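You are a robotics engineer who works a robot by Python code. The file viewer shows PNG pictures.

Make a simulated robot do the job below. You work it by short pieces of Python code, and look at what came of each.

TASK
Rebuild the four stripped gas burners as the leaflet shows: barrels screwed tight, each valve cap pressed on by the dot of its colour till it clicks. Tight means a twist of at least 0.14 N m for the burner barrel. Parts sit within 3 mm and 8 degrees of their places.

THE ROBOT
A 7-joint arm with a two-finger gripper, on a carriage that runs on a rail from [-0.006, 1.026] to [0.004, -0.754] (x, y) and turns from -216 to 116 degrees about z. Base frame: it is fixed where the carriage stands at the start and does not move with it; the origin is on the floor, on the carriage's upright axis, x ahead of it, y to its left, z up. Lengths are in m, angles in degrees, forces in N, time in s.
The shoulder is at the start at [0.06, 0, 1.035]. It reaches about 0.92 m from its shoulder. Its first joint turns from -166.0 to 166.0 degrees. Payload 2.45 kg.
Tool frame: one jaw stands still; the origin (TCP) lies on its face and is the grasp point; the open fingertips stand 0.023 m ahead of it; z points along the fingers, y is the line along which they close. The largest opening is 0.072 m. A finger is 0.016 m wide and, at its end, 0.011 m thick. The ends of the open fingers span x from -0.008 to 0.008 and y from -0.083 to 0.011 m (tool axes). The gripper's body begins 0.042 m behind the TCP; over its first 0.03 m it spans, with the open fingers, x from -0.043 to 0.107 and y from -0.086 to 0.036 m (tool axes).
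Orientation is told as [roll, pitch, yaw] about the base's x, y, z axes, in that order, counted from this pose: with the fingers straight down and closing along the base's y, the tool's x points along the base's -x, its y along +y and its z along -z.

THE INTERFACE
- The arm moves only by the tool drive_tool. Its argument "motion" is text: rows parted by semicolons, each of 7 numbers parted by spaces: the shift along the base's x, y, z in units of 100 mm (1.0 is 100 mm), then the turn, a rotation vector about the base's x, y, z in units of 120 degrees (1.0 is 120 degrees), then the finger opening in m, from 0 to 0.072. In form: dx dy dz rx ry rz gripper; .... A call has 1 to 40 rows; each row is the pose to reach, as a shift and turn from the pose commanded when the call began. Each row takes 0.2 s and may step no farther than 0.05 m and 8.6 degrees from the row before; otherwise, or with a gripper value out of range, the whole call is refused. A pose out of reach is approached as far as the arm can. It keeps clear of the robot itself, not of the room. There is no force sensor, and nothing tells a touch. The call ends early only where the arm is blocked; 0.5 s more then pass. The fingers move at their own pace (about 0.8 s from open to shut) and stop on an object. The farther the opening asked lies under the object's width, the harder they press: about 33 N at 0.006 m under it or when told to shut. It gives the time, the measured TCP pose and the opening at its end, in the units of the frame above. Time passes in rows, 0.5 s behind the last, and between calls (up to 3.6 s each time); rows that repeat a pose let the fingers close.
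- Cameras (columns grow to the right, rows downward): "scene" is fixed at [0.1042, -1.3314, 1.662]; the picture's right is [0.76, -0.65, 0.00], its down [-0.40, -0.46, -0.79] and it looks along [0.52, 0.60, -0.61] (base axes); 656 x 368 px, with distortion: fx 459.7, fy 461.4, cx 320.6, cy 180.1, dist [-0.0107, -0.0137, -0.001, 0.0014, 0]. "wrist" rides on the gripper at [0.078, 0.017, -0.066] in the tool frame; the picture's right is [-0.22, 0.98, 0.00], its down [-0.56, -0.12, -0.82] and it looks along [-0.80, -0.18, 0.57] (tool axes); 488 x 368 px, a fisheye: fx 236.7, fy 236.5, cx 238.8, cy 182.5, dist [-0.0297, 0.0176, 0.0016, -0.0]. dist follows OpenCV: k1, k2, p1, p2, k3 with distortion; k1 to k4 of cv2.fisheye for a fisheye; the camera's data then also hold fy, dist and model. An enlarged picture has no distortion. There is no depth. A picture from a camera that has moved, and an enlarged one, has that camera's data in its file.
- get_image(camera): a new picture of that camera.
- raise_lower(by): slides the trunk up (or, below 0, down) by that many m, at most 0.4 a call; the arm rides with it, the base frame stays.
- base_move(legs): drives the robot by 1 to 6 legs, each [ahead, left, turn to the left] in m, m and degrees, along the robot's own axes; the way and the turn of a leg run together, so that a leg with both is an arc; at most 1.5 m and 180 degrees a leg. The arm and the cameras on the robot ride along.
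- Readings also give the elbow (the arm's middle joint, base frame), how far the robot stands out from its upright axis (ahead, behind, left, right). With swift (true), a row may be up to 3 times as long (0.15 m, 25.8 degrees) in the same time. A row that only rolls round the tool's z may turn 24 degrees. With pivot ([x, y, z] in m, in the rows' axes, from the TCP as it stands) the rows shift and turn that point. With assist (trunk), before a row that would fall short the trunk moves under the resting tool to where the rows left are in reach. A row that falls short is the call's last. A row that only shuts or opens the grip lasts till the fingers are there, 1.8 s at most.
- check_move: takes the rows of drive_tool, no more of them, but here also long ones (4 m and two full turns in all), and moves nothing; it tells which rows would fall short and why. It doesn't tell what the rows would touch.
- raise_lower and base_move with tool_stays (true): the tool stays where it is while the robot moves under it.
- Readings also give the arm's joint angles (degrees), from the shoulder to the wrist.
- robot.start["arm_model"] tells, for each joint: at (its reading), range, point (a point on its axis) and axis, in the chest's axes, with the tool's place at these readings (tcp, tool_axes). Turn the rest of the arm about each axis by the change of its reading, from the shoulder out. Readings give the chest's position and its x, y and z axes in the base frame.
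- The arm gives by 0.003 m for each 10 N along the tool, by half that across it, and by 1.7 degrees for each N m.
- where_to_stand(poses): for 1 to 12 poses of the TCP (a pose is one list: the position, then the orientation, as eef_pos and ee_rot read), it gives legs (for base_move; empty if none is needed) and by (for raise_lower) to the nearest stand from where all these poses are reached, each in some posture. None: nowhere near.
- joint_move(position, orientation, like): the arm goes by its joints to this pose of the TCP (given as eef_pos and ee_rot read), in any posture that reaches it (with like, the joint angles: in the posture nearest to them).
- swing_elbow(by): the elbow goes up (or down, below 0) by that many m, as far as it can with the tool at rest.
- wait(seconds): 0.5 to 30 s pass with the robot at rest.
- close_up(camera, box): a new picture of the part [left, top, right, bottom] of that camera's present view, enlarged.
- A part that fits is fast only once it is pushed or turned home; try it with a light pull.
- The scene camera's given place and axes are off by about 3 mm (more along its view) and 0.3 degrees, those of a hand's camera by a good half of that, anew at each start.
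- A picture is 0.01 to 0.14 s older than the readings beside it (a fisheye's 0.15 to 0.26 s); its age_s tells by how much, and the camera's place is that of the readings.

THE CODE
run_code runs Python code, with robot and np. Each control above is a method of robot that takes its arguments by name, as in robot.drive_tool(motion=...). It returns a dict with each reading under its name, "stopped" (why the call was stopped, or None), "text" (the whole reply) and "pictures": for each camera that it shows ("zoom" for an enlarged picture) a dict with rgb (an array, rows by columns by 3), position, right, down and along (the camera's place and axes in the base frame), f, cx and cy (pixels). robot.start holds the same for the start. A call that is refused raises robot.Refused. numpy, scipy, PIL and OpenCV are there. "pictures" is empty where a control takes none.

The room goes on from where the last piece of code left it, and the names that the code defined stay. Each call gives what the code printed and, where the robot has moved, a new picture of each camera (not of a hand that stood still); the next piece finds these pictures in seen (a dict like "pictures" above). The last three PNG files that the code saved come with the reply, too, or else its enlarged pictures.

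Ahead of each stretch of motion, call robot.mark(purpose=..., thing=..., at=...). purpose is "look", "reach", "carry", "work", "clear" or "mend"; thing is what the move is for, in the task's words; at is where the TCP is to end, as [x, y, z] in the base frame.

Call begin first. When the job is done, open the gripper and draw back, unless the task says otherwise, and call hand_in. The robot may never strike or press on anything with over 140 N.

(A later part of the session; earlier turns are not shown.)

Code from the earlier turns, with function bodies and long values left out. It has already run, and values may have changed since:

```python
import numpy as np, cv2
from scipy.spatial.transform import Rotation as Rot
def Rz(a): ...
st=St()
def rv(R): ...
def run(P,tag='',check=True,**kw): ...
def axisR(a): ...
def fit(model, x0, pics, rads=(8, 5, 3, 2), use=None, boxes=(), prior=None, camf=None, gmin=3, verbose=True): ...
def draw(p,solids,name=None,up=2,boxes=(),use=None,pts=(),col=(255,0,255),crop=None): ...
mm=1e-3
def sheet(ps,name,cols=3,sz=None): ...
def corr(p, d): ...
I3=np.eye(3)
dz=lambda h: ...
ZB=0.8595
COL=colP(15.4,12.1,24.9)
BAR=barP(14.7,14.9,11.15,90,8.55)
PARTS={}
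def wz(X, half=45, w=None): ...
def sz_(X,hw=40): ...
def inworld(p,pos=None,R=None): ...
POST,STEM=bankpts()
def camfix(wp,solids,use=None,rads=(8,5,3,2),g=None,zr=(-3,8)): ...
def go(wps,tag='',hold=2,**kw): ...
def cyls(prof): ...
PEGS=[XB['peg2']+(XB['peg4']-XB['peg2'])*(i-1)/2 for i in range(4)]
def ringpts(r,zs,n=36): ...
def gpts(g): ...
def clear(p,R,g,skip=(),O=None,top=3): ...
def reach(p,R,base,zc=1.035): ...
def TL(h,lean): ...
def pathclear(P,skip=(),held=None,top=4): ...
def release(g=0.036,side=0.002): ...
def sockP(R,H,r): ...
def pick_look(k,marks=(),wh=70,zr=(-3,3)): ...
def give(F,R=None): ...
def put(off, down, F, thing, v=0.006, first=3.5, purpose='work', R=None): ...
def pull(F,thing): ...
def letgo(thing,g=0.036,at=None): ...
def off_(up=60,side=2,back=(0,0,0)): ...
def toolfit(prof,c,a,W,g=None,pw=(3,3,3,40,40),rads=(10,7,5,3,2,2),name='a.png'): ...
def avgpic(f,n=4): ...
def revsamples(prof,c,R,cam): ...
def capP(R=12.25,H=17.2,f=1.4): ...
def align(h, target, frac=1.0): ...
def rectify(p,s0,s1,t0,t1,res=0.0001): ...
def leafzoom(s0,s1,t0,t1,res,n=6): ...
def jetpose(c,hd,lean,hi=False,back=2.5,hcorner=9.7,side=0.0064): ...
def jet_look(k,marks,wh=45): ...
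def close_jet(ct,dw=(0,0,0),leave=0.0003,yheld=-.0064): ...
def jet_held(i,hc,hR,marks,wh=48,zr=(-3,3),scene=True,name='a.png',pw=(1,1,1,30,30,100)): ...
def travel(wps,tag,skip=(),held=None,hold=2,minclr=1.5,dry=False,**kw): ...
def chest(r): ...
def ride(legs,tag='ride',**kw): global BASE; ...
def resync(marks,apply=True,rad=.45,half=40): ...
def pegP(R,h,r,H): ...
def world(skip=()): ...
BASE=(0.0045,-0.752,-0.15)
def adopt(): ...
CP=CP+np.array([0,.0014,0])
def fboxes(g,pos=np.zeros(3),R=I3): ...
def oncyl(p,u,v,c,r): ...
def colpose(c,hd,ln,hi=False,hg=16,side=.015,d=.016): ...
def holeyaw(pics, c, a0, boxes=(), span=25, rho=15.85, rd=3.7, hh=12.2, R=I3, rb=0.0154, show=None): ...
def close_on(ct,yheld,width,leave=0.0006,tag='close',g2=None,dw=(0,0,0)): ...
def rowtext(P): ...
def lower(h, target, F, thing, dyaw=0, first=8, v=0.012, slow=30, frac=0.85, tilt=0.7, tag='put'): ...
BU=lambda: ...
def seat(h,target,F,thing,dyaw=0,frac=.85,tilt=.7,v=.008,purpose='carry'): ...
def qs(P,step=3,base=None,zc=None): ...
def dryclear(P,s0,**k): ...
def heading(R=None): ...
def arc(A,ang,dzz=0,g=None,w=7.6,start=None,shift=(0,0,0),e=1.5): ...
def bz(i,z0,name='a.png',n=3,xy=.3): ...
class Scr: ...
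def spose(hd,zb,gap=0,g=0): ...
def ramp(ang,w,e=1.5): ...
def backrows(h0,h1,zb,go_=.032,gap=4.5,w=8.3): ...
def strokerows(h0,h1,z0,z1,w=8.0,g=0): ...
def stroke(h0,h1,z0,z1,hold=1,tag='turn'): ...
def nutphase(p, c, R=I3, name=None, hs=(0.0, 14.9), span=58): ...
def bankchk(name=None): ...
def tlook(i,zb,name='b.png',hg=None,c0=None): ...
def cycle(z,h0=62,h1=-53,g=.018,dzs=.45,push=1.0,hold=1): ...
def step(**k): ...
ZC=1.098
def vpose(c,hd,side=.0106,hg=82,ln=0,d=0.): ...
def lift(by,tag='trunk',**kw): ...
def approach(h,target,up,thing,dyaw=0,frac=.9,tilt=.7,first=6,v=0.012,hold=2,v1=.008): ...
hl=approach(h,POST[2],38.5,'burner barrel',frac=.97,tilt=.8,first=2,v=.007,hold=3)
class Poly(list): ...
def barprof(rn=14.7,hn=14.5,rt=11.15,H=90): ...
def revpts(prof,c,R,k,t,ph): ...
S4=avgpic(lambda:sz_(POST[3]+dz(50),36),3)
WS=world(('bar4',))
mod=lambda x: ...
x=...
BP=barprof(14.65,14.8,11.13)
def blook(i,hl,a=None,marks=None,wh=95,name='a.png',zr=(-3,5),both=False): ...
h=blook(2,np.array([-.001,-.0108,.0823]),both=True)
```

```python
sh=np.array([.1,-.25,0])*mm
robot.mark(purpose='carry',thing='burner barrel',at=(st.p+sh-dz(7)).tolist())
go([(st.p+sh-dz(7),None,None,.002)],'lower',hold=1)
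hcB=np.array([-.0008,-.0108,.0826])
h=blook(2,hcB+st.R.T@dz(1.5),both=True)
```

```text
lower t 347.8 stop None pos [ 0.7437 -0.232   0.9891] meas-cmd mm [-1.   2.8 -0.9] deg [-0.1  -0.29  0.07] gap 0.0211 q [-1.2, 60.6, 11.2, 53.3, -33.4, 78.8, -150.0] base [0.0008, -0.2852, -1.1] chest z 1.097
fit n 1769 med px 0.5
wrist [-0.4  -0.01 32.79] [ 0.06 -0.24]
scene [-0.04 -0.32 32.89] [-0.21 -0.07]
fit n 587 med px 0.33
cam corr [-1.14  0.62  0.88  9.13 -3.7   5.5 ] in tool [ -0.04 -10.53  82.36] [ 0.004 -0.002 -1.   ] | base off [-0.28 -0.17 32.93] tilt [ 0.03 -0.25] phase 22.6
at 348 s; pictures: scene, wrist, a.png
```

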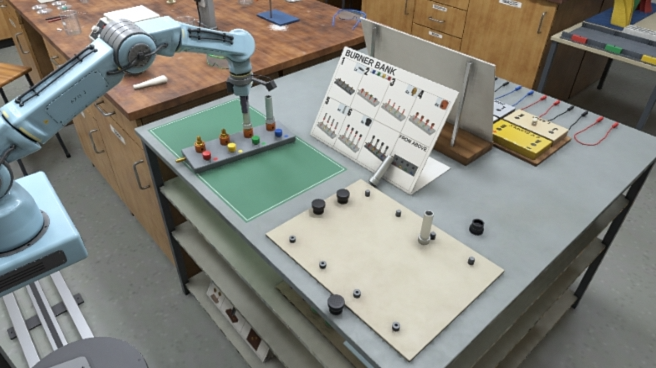

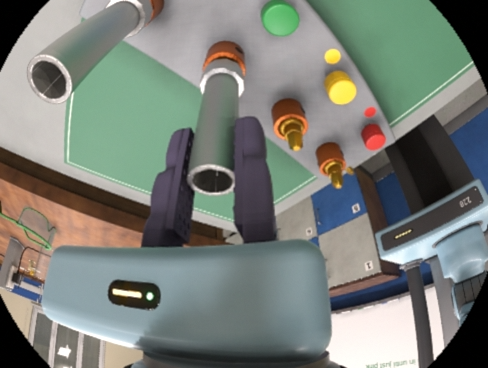

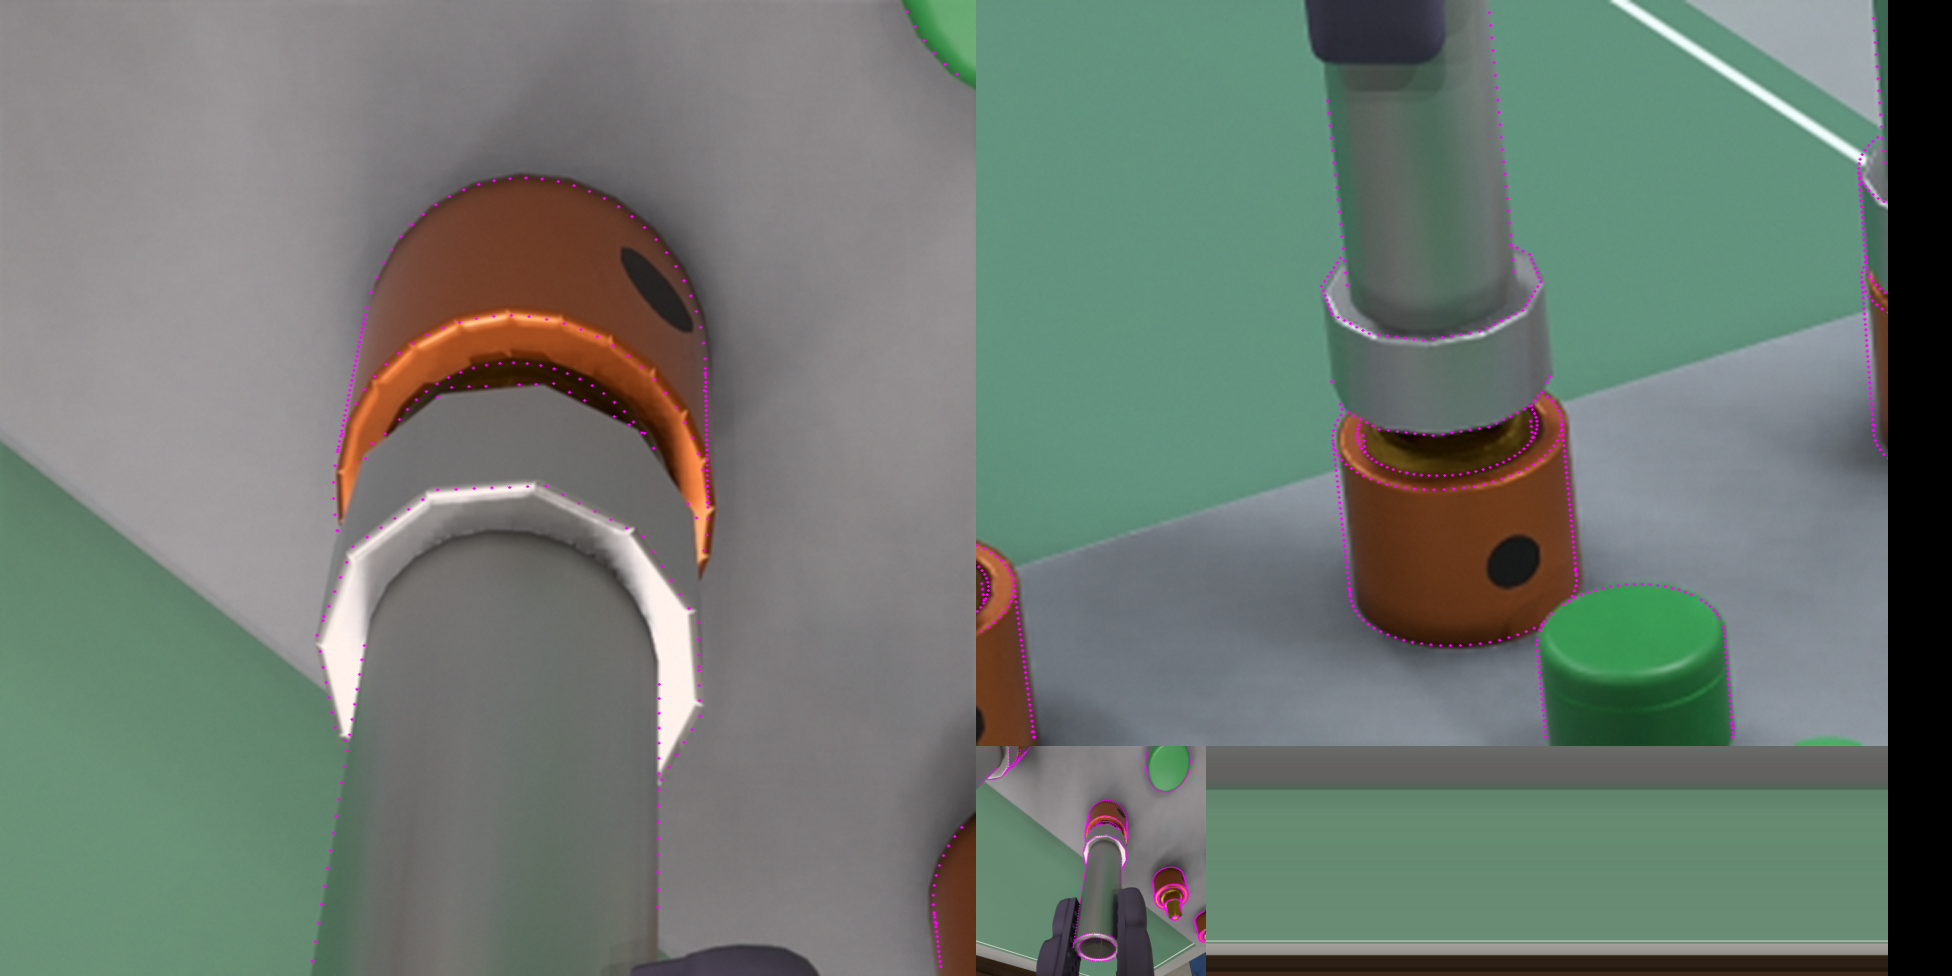

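```python
def rowtext(P):
    Q=Rz(-st.psi);Sx=np.array([1,1/1.0015,1]);out=[];prev=np.zeros(3)
    for p,R,g in P:
        v=np.degrees(rv(R@st.R.T));n=np.linalg.norm(v)
        if n>1e-6:
            v=min((v*(1+k*360/n) for k in(0,-1,1)),key=lambda u:np.linalg.norm(u-prev))
        prev=v;out.append(' '.join('%.5f'%x for x in list(Q@((p-st.p)*Sx)*10)+list(Q@v/120)+[min(.072,max(0,g))]))
    return ';'.join(out)
vs=Scr()
def vset(i,zb,gp,A=None):
    vs.i=i;vs.R=st.R.copy();vs.h=heading()%360;vs.gp=np.array(gp,float);vs.A=st.p+st.R@vs.gp if A is None else A;vs.z=zb;vs.ax=-st.R[:,2]
def vp(hd,zb,gap=0,g=0.):
    R=Rot.from_rotvec(vs.ax*np.radians(hd-vs.h)).as_matrix()@vs.R
    return (vs.A+vs.ax*(zb-vs.z)*mm-R@(vs.gp-np.array([0,gap*mm,0])),R,g)
def vturn(h0,h1,z0,z1,g=0.,w=18): return [vp(h0+(h1-h0)*s,z0+(z1-z0)*s,0,g) for s in ramp(h1-h0,w,2)]
def vback(h0,h1,z,go_=.032,gap=4.5,w=22):
    p=vp(h0,z,0,go_);P=[p,vp(h0,z,gap*.7,go_)];S=ramp(h1-h0,w,2);n=len(S)
    for j,s in enumerate(S): P.append(vp(h0+(h1-h0)*s,z,gap*min(1,(n-1-j)/2+.1),go_))
    return P
def vrun(P,tag):
    try: return run(P,tag)
    except robot.Refused as e: print('refused:',e);return run(P,tag,swift=True)
vset(2,31.5,[-.0003,-.0106,.007]);print(vs.h,st.last["joints allow a turn about the tool's z of"],(vs.A-POST[2])*1000)
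H0=vs.h;H1=H0-315
P=vturn(H0,H1,31.5,29.9);print(len(P),pathclear(P,skip=('jet3',),top=3));print(robot.check_move(motion=rowtext(P))['text']);print(rowtext(P).split(';')[-1])
```

```text
137.73469902709803 [360.0, -30.0] [  0.55517271  -1.29557511 106.87312064]
20 [(38.6, 'B:bar4', 3), (41.1, 'F:bar4', 15), (53.5, 'F:post3', 19)]
every row is in reach
0.07708 -0.02548 -0.01585 0.00049 -0.01443 -2.62496 0.00000
at 348 s; pictures: scene, wrist
```

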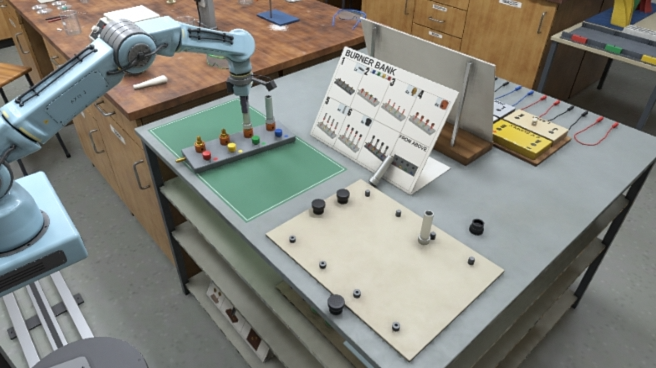

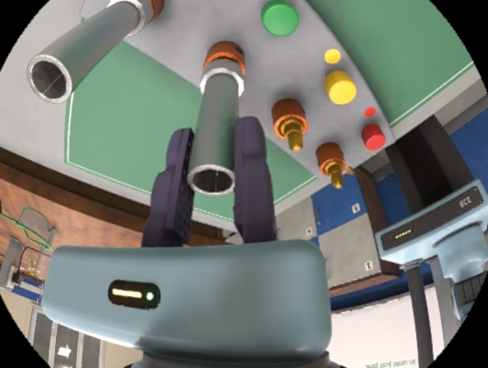

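```python
robot.mark(purpose='work',thing='burner barrel',at=P[-1][0].tolist())
vrun(P+[P[-1]],'turn');PARTS.pop('jet3',None)
h=blook(2,hcB+st.R.T@dz(1.5),both=True);x=bankchk()
```

```text
refused: row 2 steps farther than a row can; nothing moved
turn t 352.3 stop None pos [ 0.7521 -0.2344  0.9887] meas-cmd mm [-0.3  2.9  0.3] deg [ 0.42 -0.08  0.27] gap 0.0211 q [-23.4, 70.8, -55.3, 49.9, 24.5, 93.7, 131.5] base [0.0008, -0.2852, -1.1] chest z 1.0994
fit n 1377 med px 0.37
wrist [ 1.05  0.12 33.95] [-0.89  0.35]
scene [ 0.07 -0.22 31.49] [-0.31  0.06]
fit n 609 med px 0.35
cam corr [-0.9   1.97  2.29  6.27 -3.39  8.23] in tool [  0.18 -10.22  83.22] [-0.008 -0.01  -1.   ] | base off [ 0.48  0.18 31.23] tilt [-0.69  0.48] phase 12.6
bank shift mm / turn deg [ 0.03 -0.01  0.01]
at 352 s; pictures: scene, wrist, a.png
```

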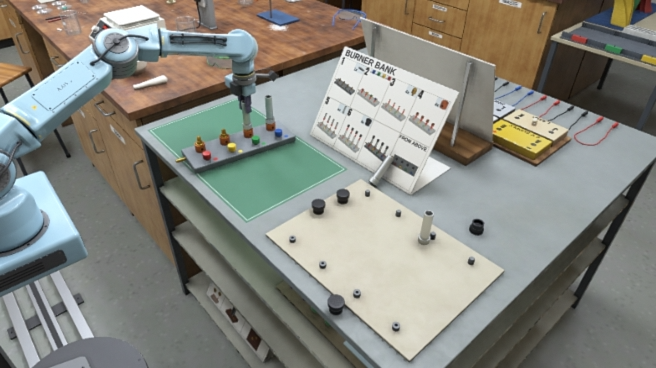

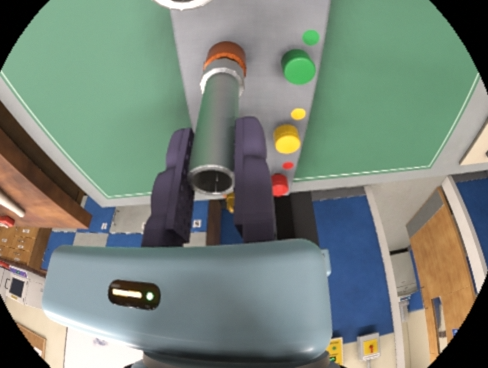

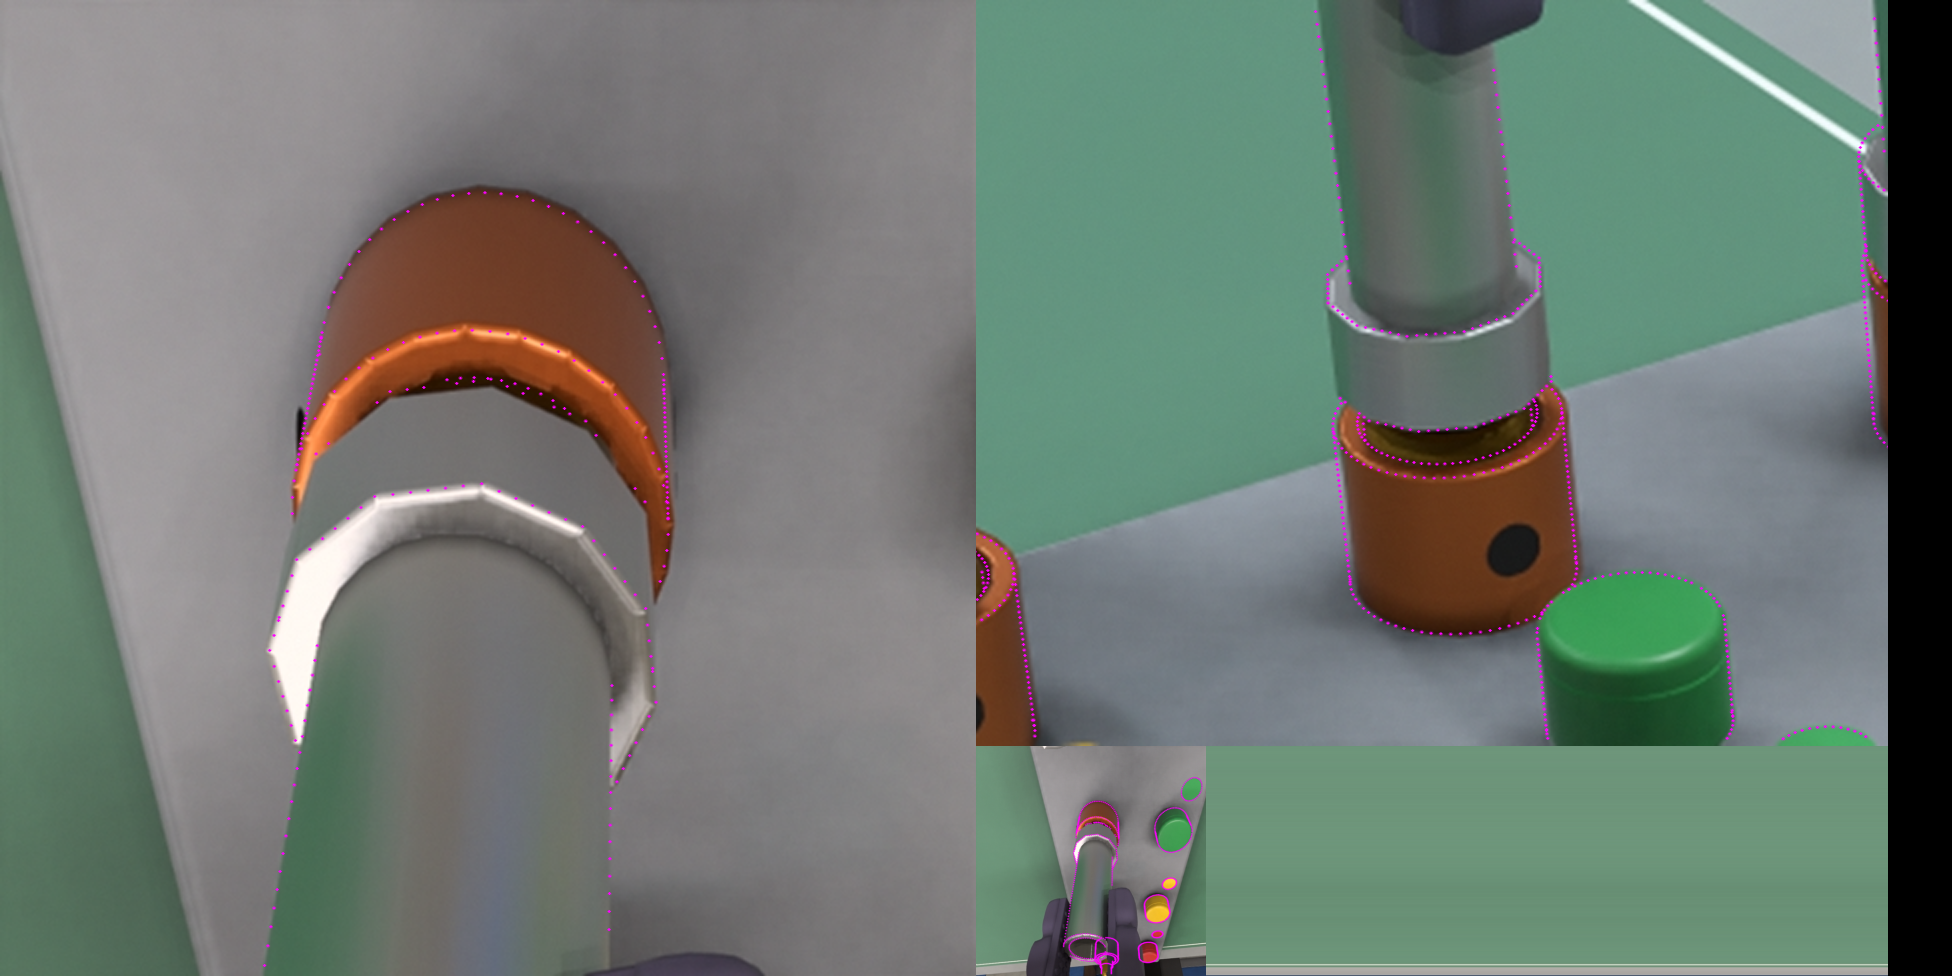

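```python
def bz(i,z0,name='a.png',n=2):
    S=avgpic(lambda:sz_(POST[i]+dz(z0+8),30),n);pos=st.p+st.d[:3]*mm;B=fboxes(st.last['finger_gap'],pos,st.R);WS=world()
    ph,_=nutphase(S,POST[i]+dz(z0))
    mod=lambda x:[(BP,POST[i]+x[:3]*mm+dz(z0),Rz(ph+x[3]))]+WS
    x=fit(mod,np.zeros(4),[S],(5,3,2,1.5),use=[0],boxes=B,prior=lambda x:x/np.array([.05,.05,5,4]),verbose=False)
    print('barrel',i+1,'xy',x[:2].round(2),'z',round(z0+x[2],2),'phase',round((ph+x[3])%30,1))
    if name: draw(S,mod(x),name,boxes=B,up=2)
    return z0+x[2],(ph+x[3])%30
print('barrel 4 by this measure');PB=PARTS.pop('bar4');bz(3,27,None);PARTS['bar4']=PB
z,ph=bz(2,31.5)
def vcycle(hnow,h0,h1,z,g=0.):
    P=vback(hnow,h0,z-.3);p=vp(h0,z-.3,0,P[-1][2]);P[-1]=p;P+=[(p[0],p[1],g)]+vturn(h0,h1,z-.3,max(26,z-1.0+(h1-h0)/240),g)
    robot.mark(purpose='work',thing='burner barrel',at=P[-1][0].tolist());assert len(P)<=40,len(P);vs.now=h1
    return run(P+[P[-1]]*(len(P)<40),'turn',swift=True)
vs.now=H1
for n in range(3):
    vcycle(vs.now,122,-163,z);z2,ph2=bz(2,z-1.19);x=bankchk();print('== dz',round(z2-z,2),'slip',round((ph2-ph+285+15)%30-15,1));d_=z2-z;z,ph=z2,ph2
    if d_>-1.0 or np.abs(x).max()>.4: break
```

```text
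barrel 4 by this measure
barrel 4 xy [ 0.07 -0.05] z 26.76 phase 28.3
barrel 3 xy [-0.02  0.01] z 31.3 phase 11.5
turn t 360.5 stop None pos [ 0.755  -0.2351  0.9878] meas-cmd mm [-0.   1.7  0.1] deg [ 0.62 -0.31 -0.3 ] gap 0.0199 q [-22.3, 70.6, -53.0, 48.3, 22.6, 93.3, 119.2] base [0.0008, -0.2852, -1.1] chest z 1.0971
barrel 3 xy [-0.02  0.01] z 30.09 phase 22.2
bank shift mm / turn deg [ 0.02 -0.02  0.01]
== dz -1.21 slip -4.4
turn t 368.8 stop None pos [ 0.7544 -0.2333  0.9853] meas-cmd mm [-0.6  3.5 -1.1] deg [ 0.53 -0.34 -0.1 ] gap 0.0213 q [-22.4, 70.7, -53.0, 48.7, 22.9, 92.9, 118.9] base [0.0008, -0.2852, -1.1] chest z 1.0986
barrel 3 xy [-0.01  0.  ] z 28.89 phase 8.9
bank shift mm / turn deg [ 0.03 -0.02  0.01]
== dz -1.2 slip 1.7
turn t 377.1 stop None pos [ 0.7541 -0.234   0.985 ] meas-cmd mm [-0.9  2.8 -0.2] deg [ 0.53 -0.34 -0.2 ] gap 0.0213 q [-22.6, 71.0, -53.8, 48.5, 23.5, 93.3, 118.9] base [0.0008, -0.2852, -1.1] chest z 1.0988
barrel 3 xy [-0.02  0.01] z 27.69 phase 21.5
bank shift mm / turn deg [ 0.02 -0.02  0.01]
== dz -1.2 slip -2.4
at 377 s; pictures: scene, wrist, a.png
```

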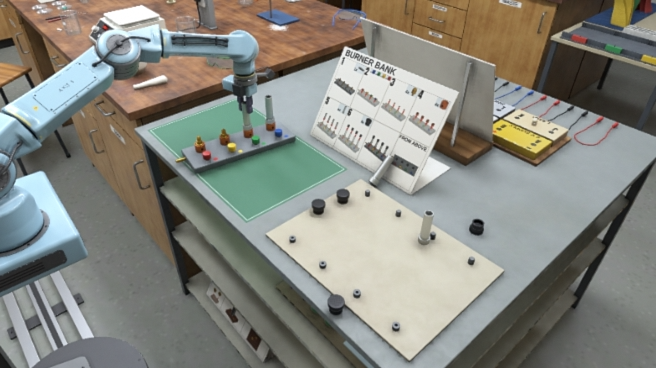

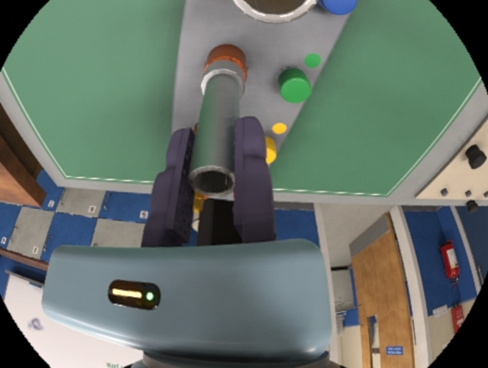

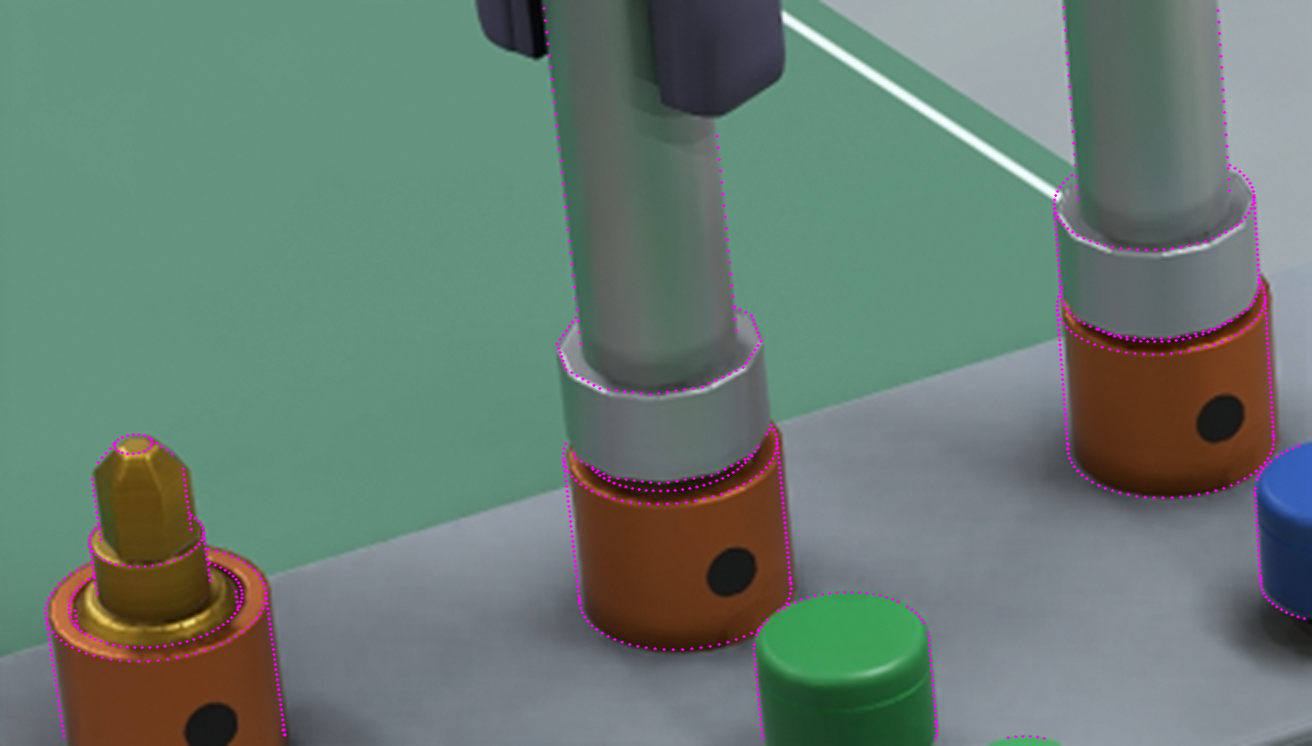

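```python
P=vback(vs.now,122,z-.3);p=vp(122,z-.3,0,P[-1][2]);P[-1]=p;P+=[(p[0],p[1],0.)]
def lastturn(h0,fast,slow,z0,z1,w=18,ws=7):
    hs=[];a=0;v=0
    while a<fast+slow-1e-6:
        v=min(v+w/2,w if a+1.5*w<fast else max(ws,v*.6) if a<fast else ws);a=min(a+v,fast+slow);hs.append(a)
    return [vp(h0-a,z0+(z1-z0)*min(1,a/fast),0,0.) for a in hs]
Q_=lastturn(122,205,48,z-.3,26.3);print(len(P),len(Q_))
robot.mark(purpose='work',thing='burner barrel',at=Q_[-1][0].tolist())
run(P+Q_,'tighten',swift=True);vs.now=122-253
z2,ph2=bz(2,26.8);x=bankchk();print('== dz',round(z2-z,2),'-> turned about',round((z-z2)*240),'; lost mod 30:',round((ph2-ph+253)%30,1))
```

```text
18 20
tighten t 385.8 stop None pos [ 0.7581 -0.2307  0.9836] meas-cmd mm [-1.7  2.8 -1.2] deg [ 0.76 -0.24  0.1 ] gap 0.0201 q [-20.0, 69.5, -45.3, 46.3, 16.7, 91.0, 90.9] base [0.0008, -0.2852, -1.1] chest z 1.0988
barrel 3 xy [-0.  0.] z 26.64 phase 10.0
bank shift mm / turn deg [ 0.02 -0.01  0.01]
== dz -1.06 -> turned about 254 ; lost mod 30: 1.5
at 386 s; pictures: scene, wrist, a.png
```

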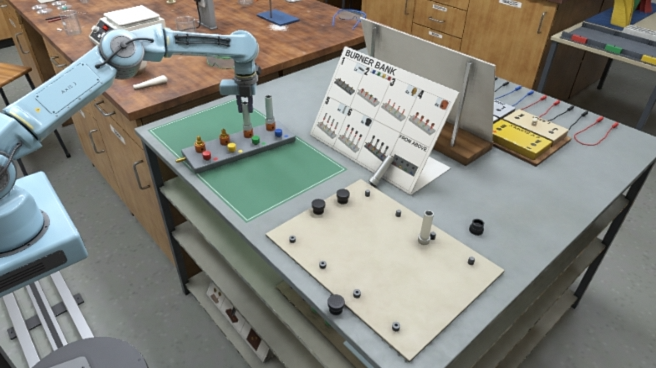

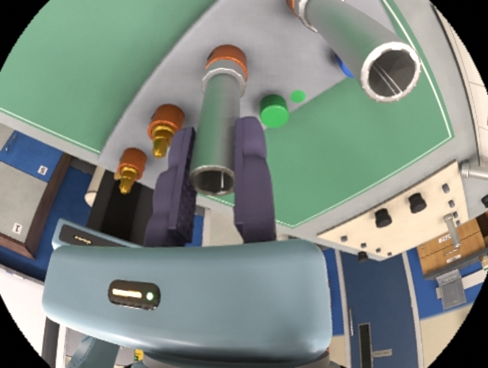

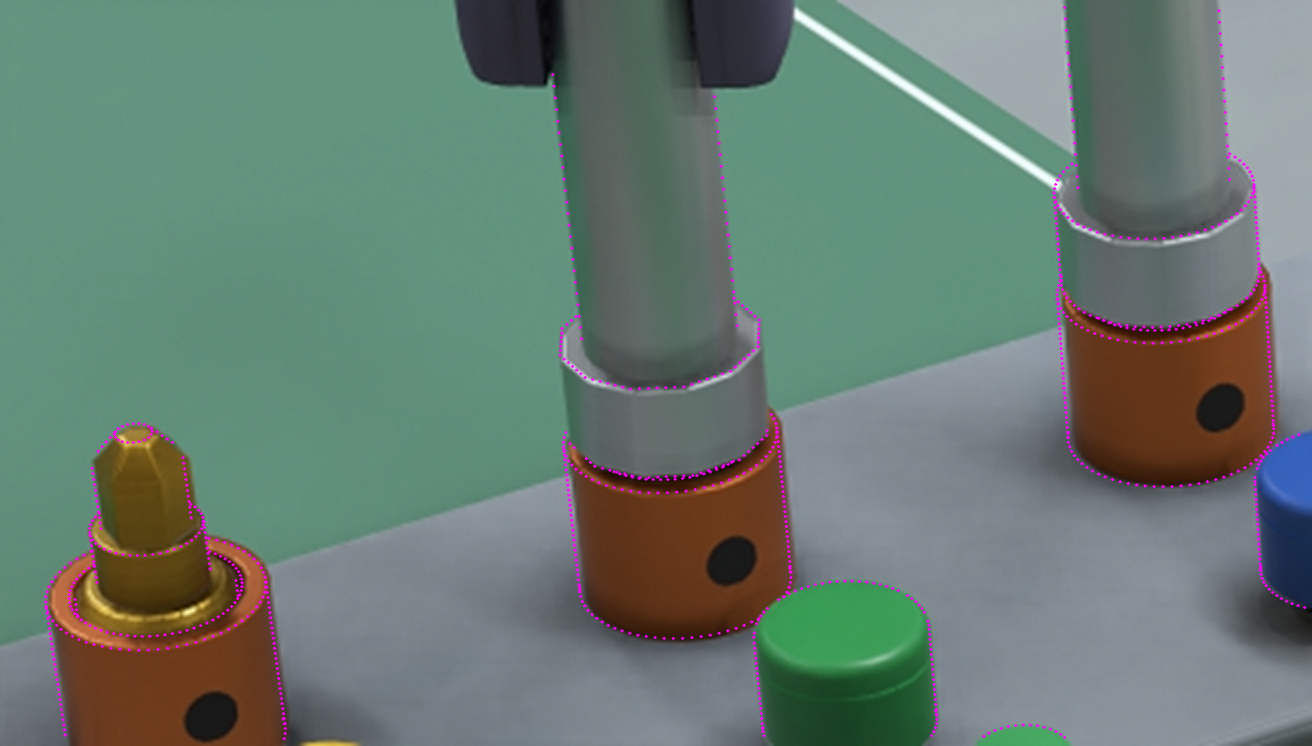

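```python
z,ph=z2,ph2
P=vturn(vs.now,vs.now-40,26.3,26.2,w=7)
robot.mark(purpose='work',thing='burner barrel',at=P[-1][0].tolist())
run(P,'tighten');vs.now-=40
z2,ph2=bz(2,26.6);x=bankchk();print('== dz',round(z2-z,2),'-> turned about',round((z-z2)*240),'; turned mod 30:',round((ph-ph2)%30,1))
```

```text
tighten t 387.7 stop None pos [ 0.7524 -0.2343  0.9837] meas-cmd mm [-1.2  2.9 -1. ] deg [0.31 0.01 0.4 ] gap 0.0218 q [-23.2, 71.6, -55.9, 49.2, 25.0, 94.1, 124.9] base [0.0008, -0.2852, -1.1] chest z 1.0978
barrel 3 xy [-0.01  0.01] z 26.57 phase 22.1
bank shift mm / turn deg [ 0.02 -0.02  0.01]
== dz -0.06 -> turned about 15 ; turned mod 30: 17.9
at 388 s; pictures: scene, wrist, a.png
```

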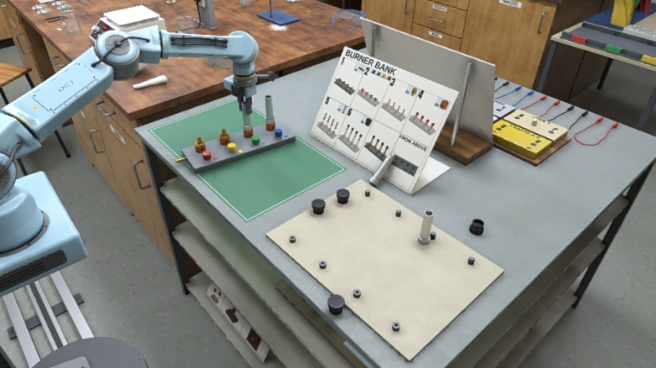

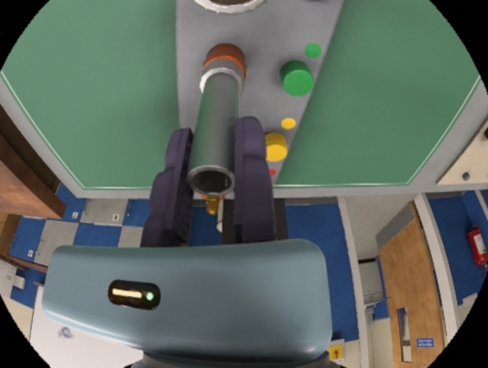

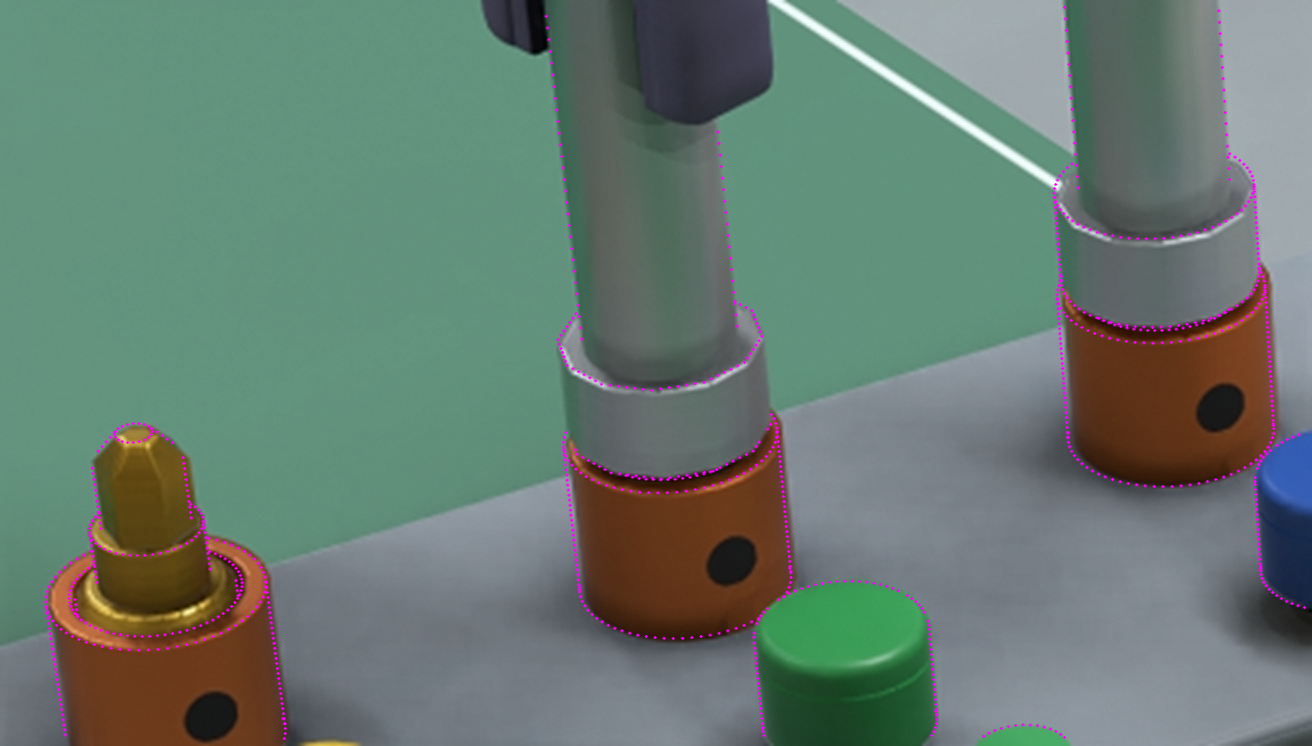

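```python
PARTS['bar3']=(BAR,POST[2]+dz(26.8),I3)
c=PARTS['barC'][1];dy=-.7515-BASE[1]
pC,RC=colpose(c,-10,19,hg=72,side=.01115+.0045,d=.008);Bp=(.0045,-.752,0)
p1=pC+dz(50)+np.array([-.003,-dy,0]);print(reach(pC,RC,Bp,ZC),reach(p1,RC,BASE,ZC),clear(pC,RC,.036))
p=vp(vs.now,26.6,0,.033);p2=vp(vs.now,27.5,4,.033)
robot.mark(purpose='clear',thing='burner barrel',at=(p2[0]+dz(48)).tolist())
run([p,p2],'let go')
W=[(st.p+dz(48),None,None,.03),(st.p*.55+p1*.45+np.array([-.015,0,.04]),TL(-95,6),None),(p1,RC,.036)]
robot.mark(purpose='reach',thing='burner barrel',at=pC.tolist())
P=travel(W,'x',dry=True,hold=0,w=14,blend=.02);qs(P,3);print(robot.check_move(motion=rowtext(P))['text'])
```

```text
0.7105 0.7127 [(4.5, 'F:barC'), (29.5, 'B:barC'), (46.8, 'F:peg3')]
let go t 388.6 stop None pos [ 0.7529 -0.2384  0.985 ] meas-cmd mm [-1.3  2.7 -1.1] deg [ 0.33 -0.09 -0.1 ] gap 0.0327 q [-22.8, 71.6, -56.0, 48.8, 24.9, 94.5, 125.1] base [0.0008, -0.2852, -1.1] chest z 1.0978
15 rows; clear [(4.8, 'F:bar3', 0), (39.6, 'B:bar3', 0), (55.5, 'B:bar4', 0), (55.7, 'F:bar4', 0), (56.4, 'F:post3', 0), (66.6, 'F:col3', 0)]
0 [ 0.754 -0.241  0.995] [-23.  71. -56.  48.  24.  96. 125.] 0.0 0.6984 0.033
3 [ 0.759 -0.265  1.032] [-19.  70. -56.  41.  17. 103.  98.] 0.0 0.7107 0.033
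6 [ 0.768 -0.304  1.028] [-15.  72. -56.  37.  14. 104.  58.] 0.0 0.7173 0.033
9 [ 0.788 -0.345  1.014] [-13.  72. -56.  40.  20.  90.  21.] 0.0 0.7133 0.034
12 [ 0.812 -0.386  0.996] [-10.  73. -56.  42.  33.  77. -21.] 0.0 0.7095 0.0354
14 [ 0.822 -0.403  0.989] [ -7.  75. -56.  40.  39.  75. -39.] 0.0 0.7127 0.036
every row is in reach
at 389 s; pictures: scene, wrist
```

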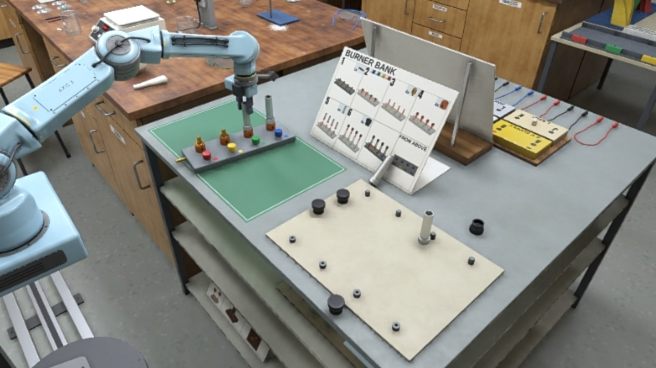

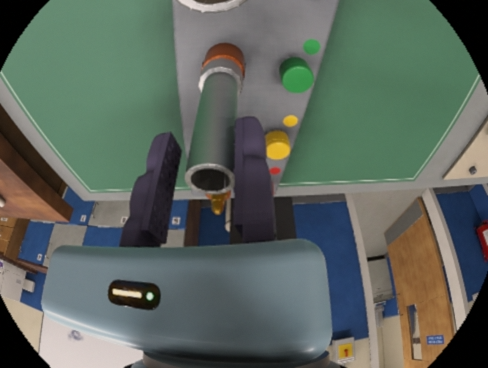

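```python
W=[(st.p+dz(52),None,None,.028),(st.p*.55+p1*.45+np.array([-.015,0,.04]),TL(-95,6),None),(p1,RC,.036)]
P=travel(W,'x',dry=True,hold=0,w=14,blend=.014)
run(P,'to barC',swift=True)
ride([[0,dy,0]])
ct=pick_look('barC',marks=[np.r_[PEGS[2][:2],ZB+.01],np.r_[PEGS[3][:2],ZB+.01],np.r_[PEGS[1][:2],ZB+.01],PARTS['headD'][1]-dz(10)],wh=90)
print(st.p+st.d[:3]*mm-pC)
```

```text
15 rows; clear [(4.8, 'F:bar3', 0), (39.5, 'B:bar3', 0), (55.4, 'B:bar4', 0), (55.7, 'F:bar4', 0), (56.3, 'F:post3', 0), (66.5, 'F:col3', 0)]
to barC t 392.3 stop None pos [ 0.8213 -0.4001  0.9871] meas-cmd mm [-1.   3.2 -2. ] deg [-0.24  0.25 -0.1 ] gap 0.0356 q [1.3, 67.9, -19.6, 40.5, 3.1, 64.4, -23.7] base [0.0008, -0.2852, -1.1] chest z 1.0968
ride t 395.4 stop None pos [ 0.8236 -0.856   0.988 ] meas-cmd mm [-0.3  5.9 -1.1] deg [-0.32  0.36  0.03] gap 0.0356 q [1.3, 67.9, -19.6, 40.6, 3.1, 64.4, -23.6] base [0.0078, -0.7531, -0.4] chest z 1.0969
BASE [ 0.0026 -0.7516 -0.3781] [1.0, -0.0066, 0.0]
fit n 1301 med px 0.35
cam corr [ 0.37  4.88 -0.48 -7.47  3.2  -0.41] base in tool [ 36.84 -24.39 123.99]
[-0.0010503   0.0103768   0.04951704]
at 395 s; pictures: scene, wrist, a.png
```

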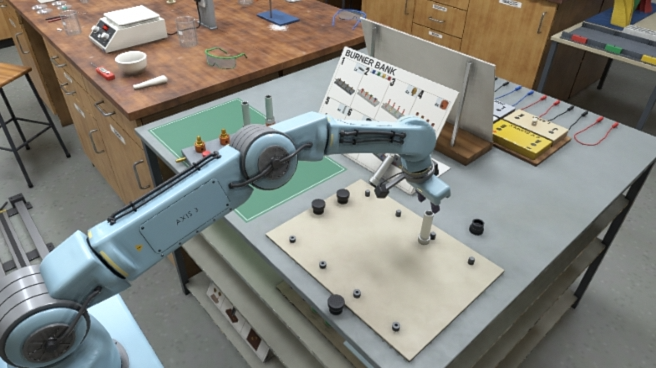

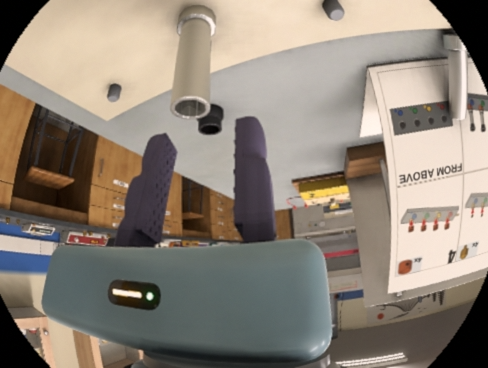

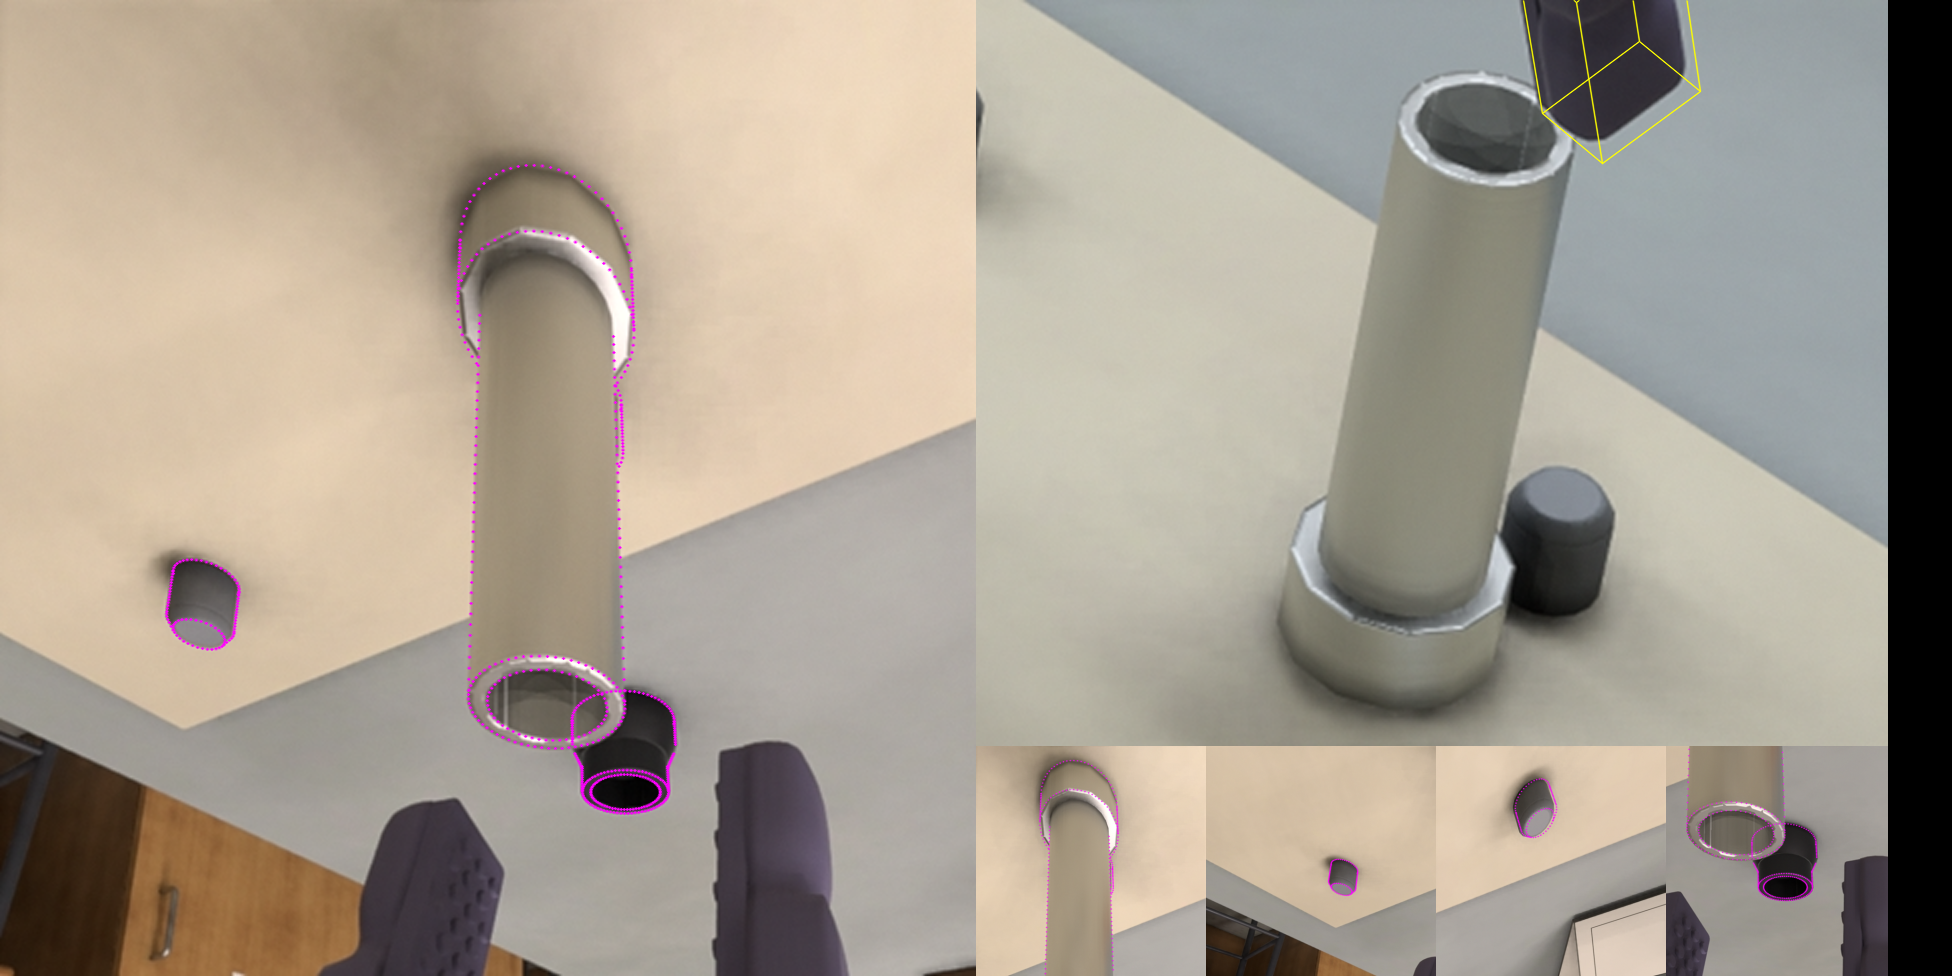

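```python
adopt();WC0=st.W
pC,RC=colpose(c,-10,19,hg=72,side=.01115+.004,d=.008)
robot.mark(purpose='reach',thing='burner barrel',at=pC.tolist())
travel([(pC+dz(43),RC,None,.009),(pC,None,None,.018)],'down',minclr=1,hold=2,blend=.004)
ct=pick_look('barC',marks=[np.r_[PEGS[3][:2],ZB+.01],np.r_[PEGS[1][:2],ZB+.01],PARTS['headD'][1]-dz(10)],wh=105)
Rc=Rot.from_rotvec(st.d[3:]*mm).as_matrix()@st.R
cg=ct+Rc.T@dz(72);print('grip point in tool',cg*1000,Rc.T@[0,0,1])
```

```text
8 rows; clear [(4.0, 'F:barC', 2), (29.4, 'B:barC', 5), (46.6, 'F:peg3', 5), (55.2, 'F:board', 5), (63.2, 'F:table', 5), (82.2, 'F:peg2', 5)]
down t 397.7 stop None pos [ 0.8248 -0.8669  0.9376] meas-cmd mm [-0.4  0.9 -1.5] deg [-0.23  0.34  0.  ] gap 0.0356 q [2.4, 71.8, -18.5, 40.6, 4.6, 59.6, -22.4] base [0.0077, -0.7535, -0.4] chest z 1.0969
fit n 749 med px 0.38
cam corr [-1.46 -0.26 -0.53 -6.83 -4.7  -1.02] base in tool [ 22.81 -13.86  76.54]
grip point in tool [ -1.02702118 -14.2805706    8.60070218] [-0.3310585  -0.00590569 -0.94359175]
at 398 s; pictures: scene, wrist, a.png
```

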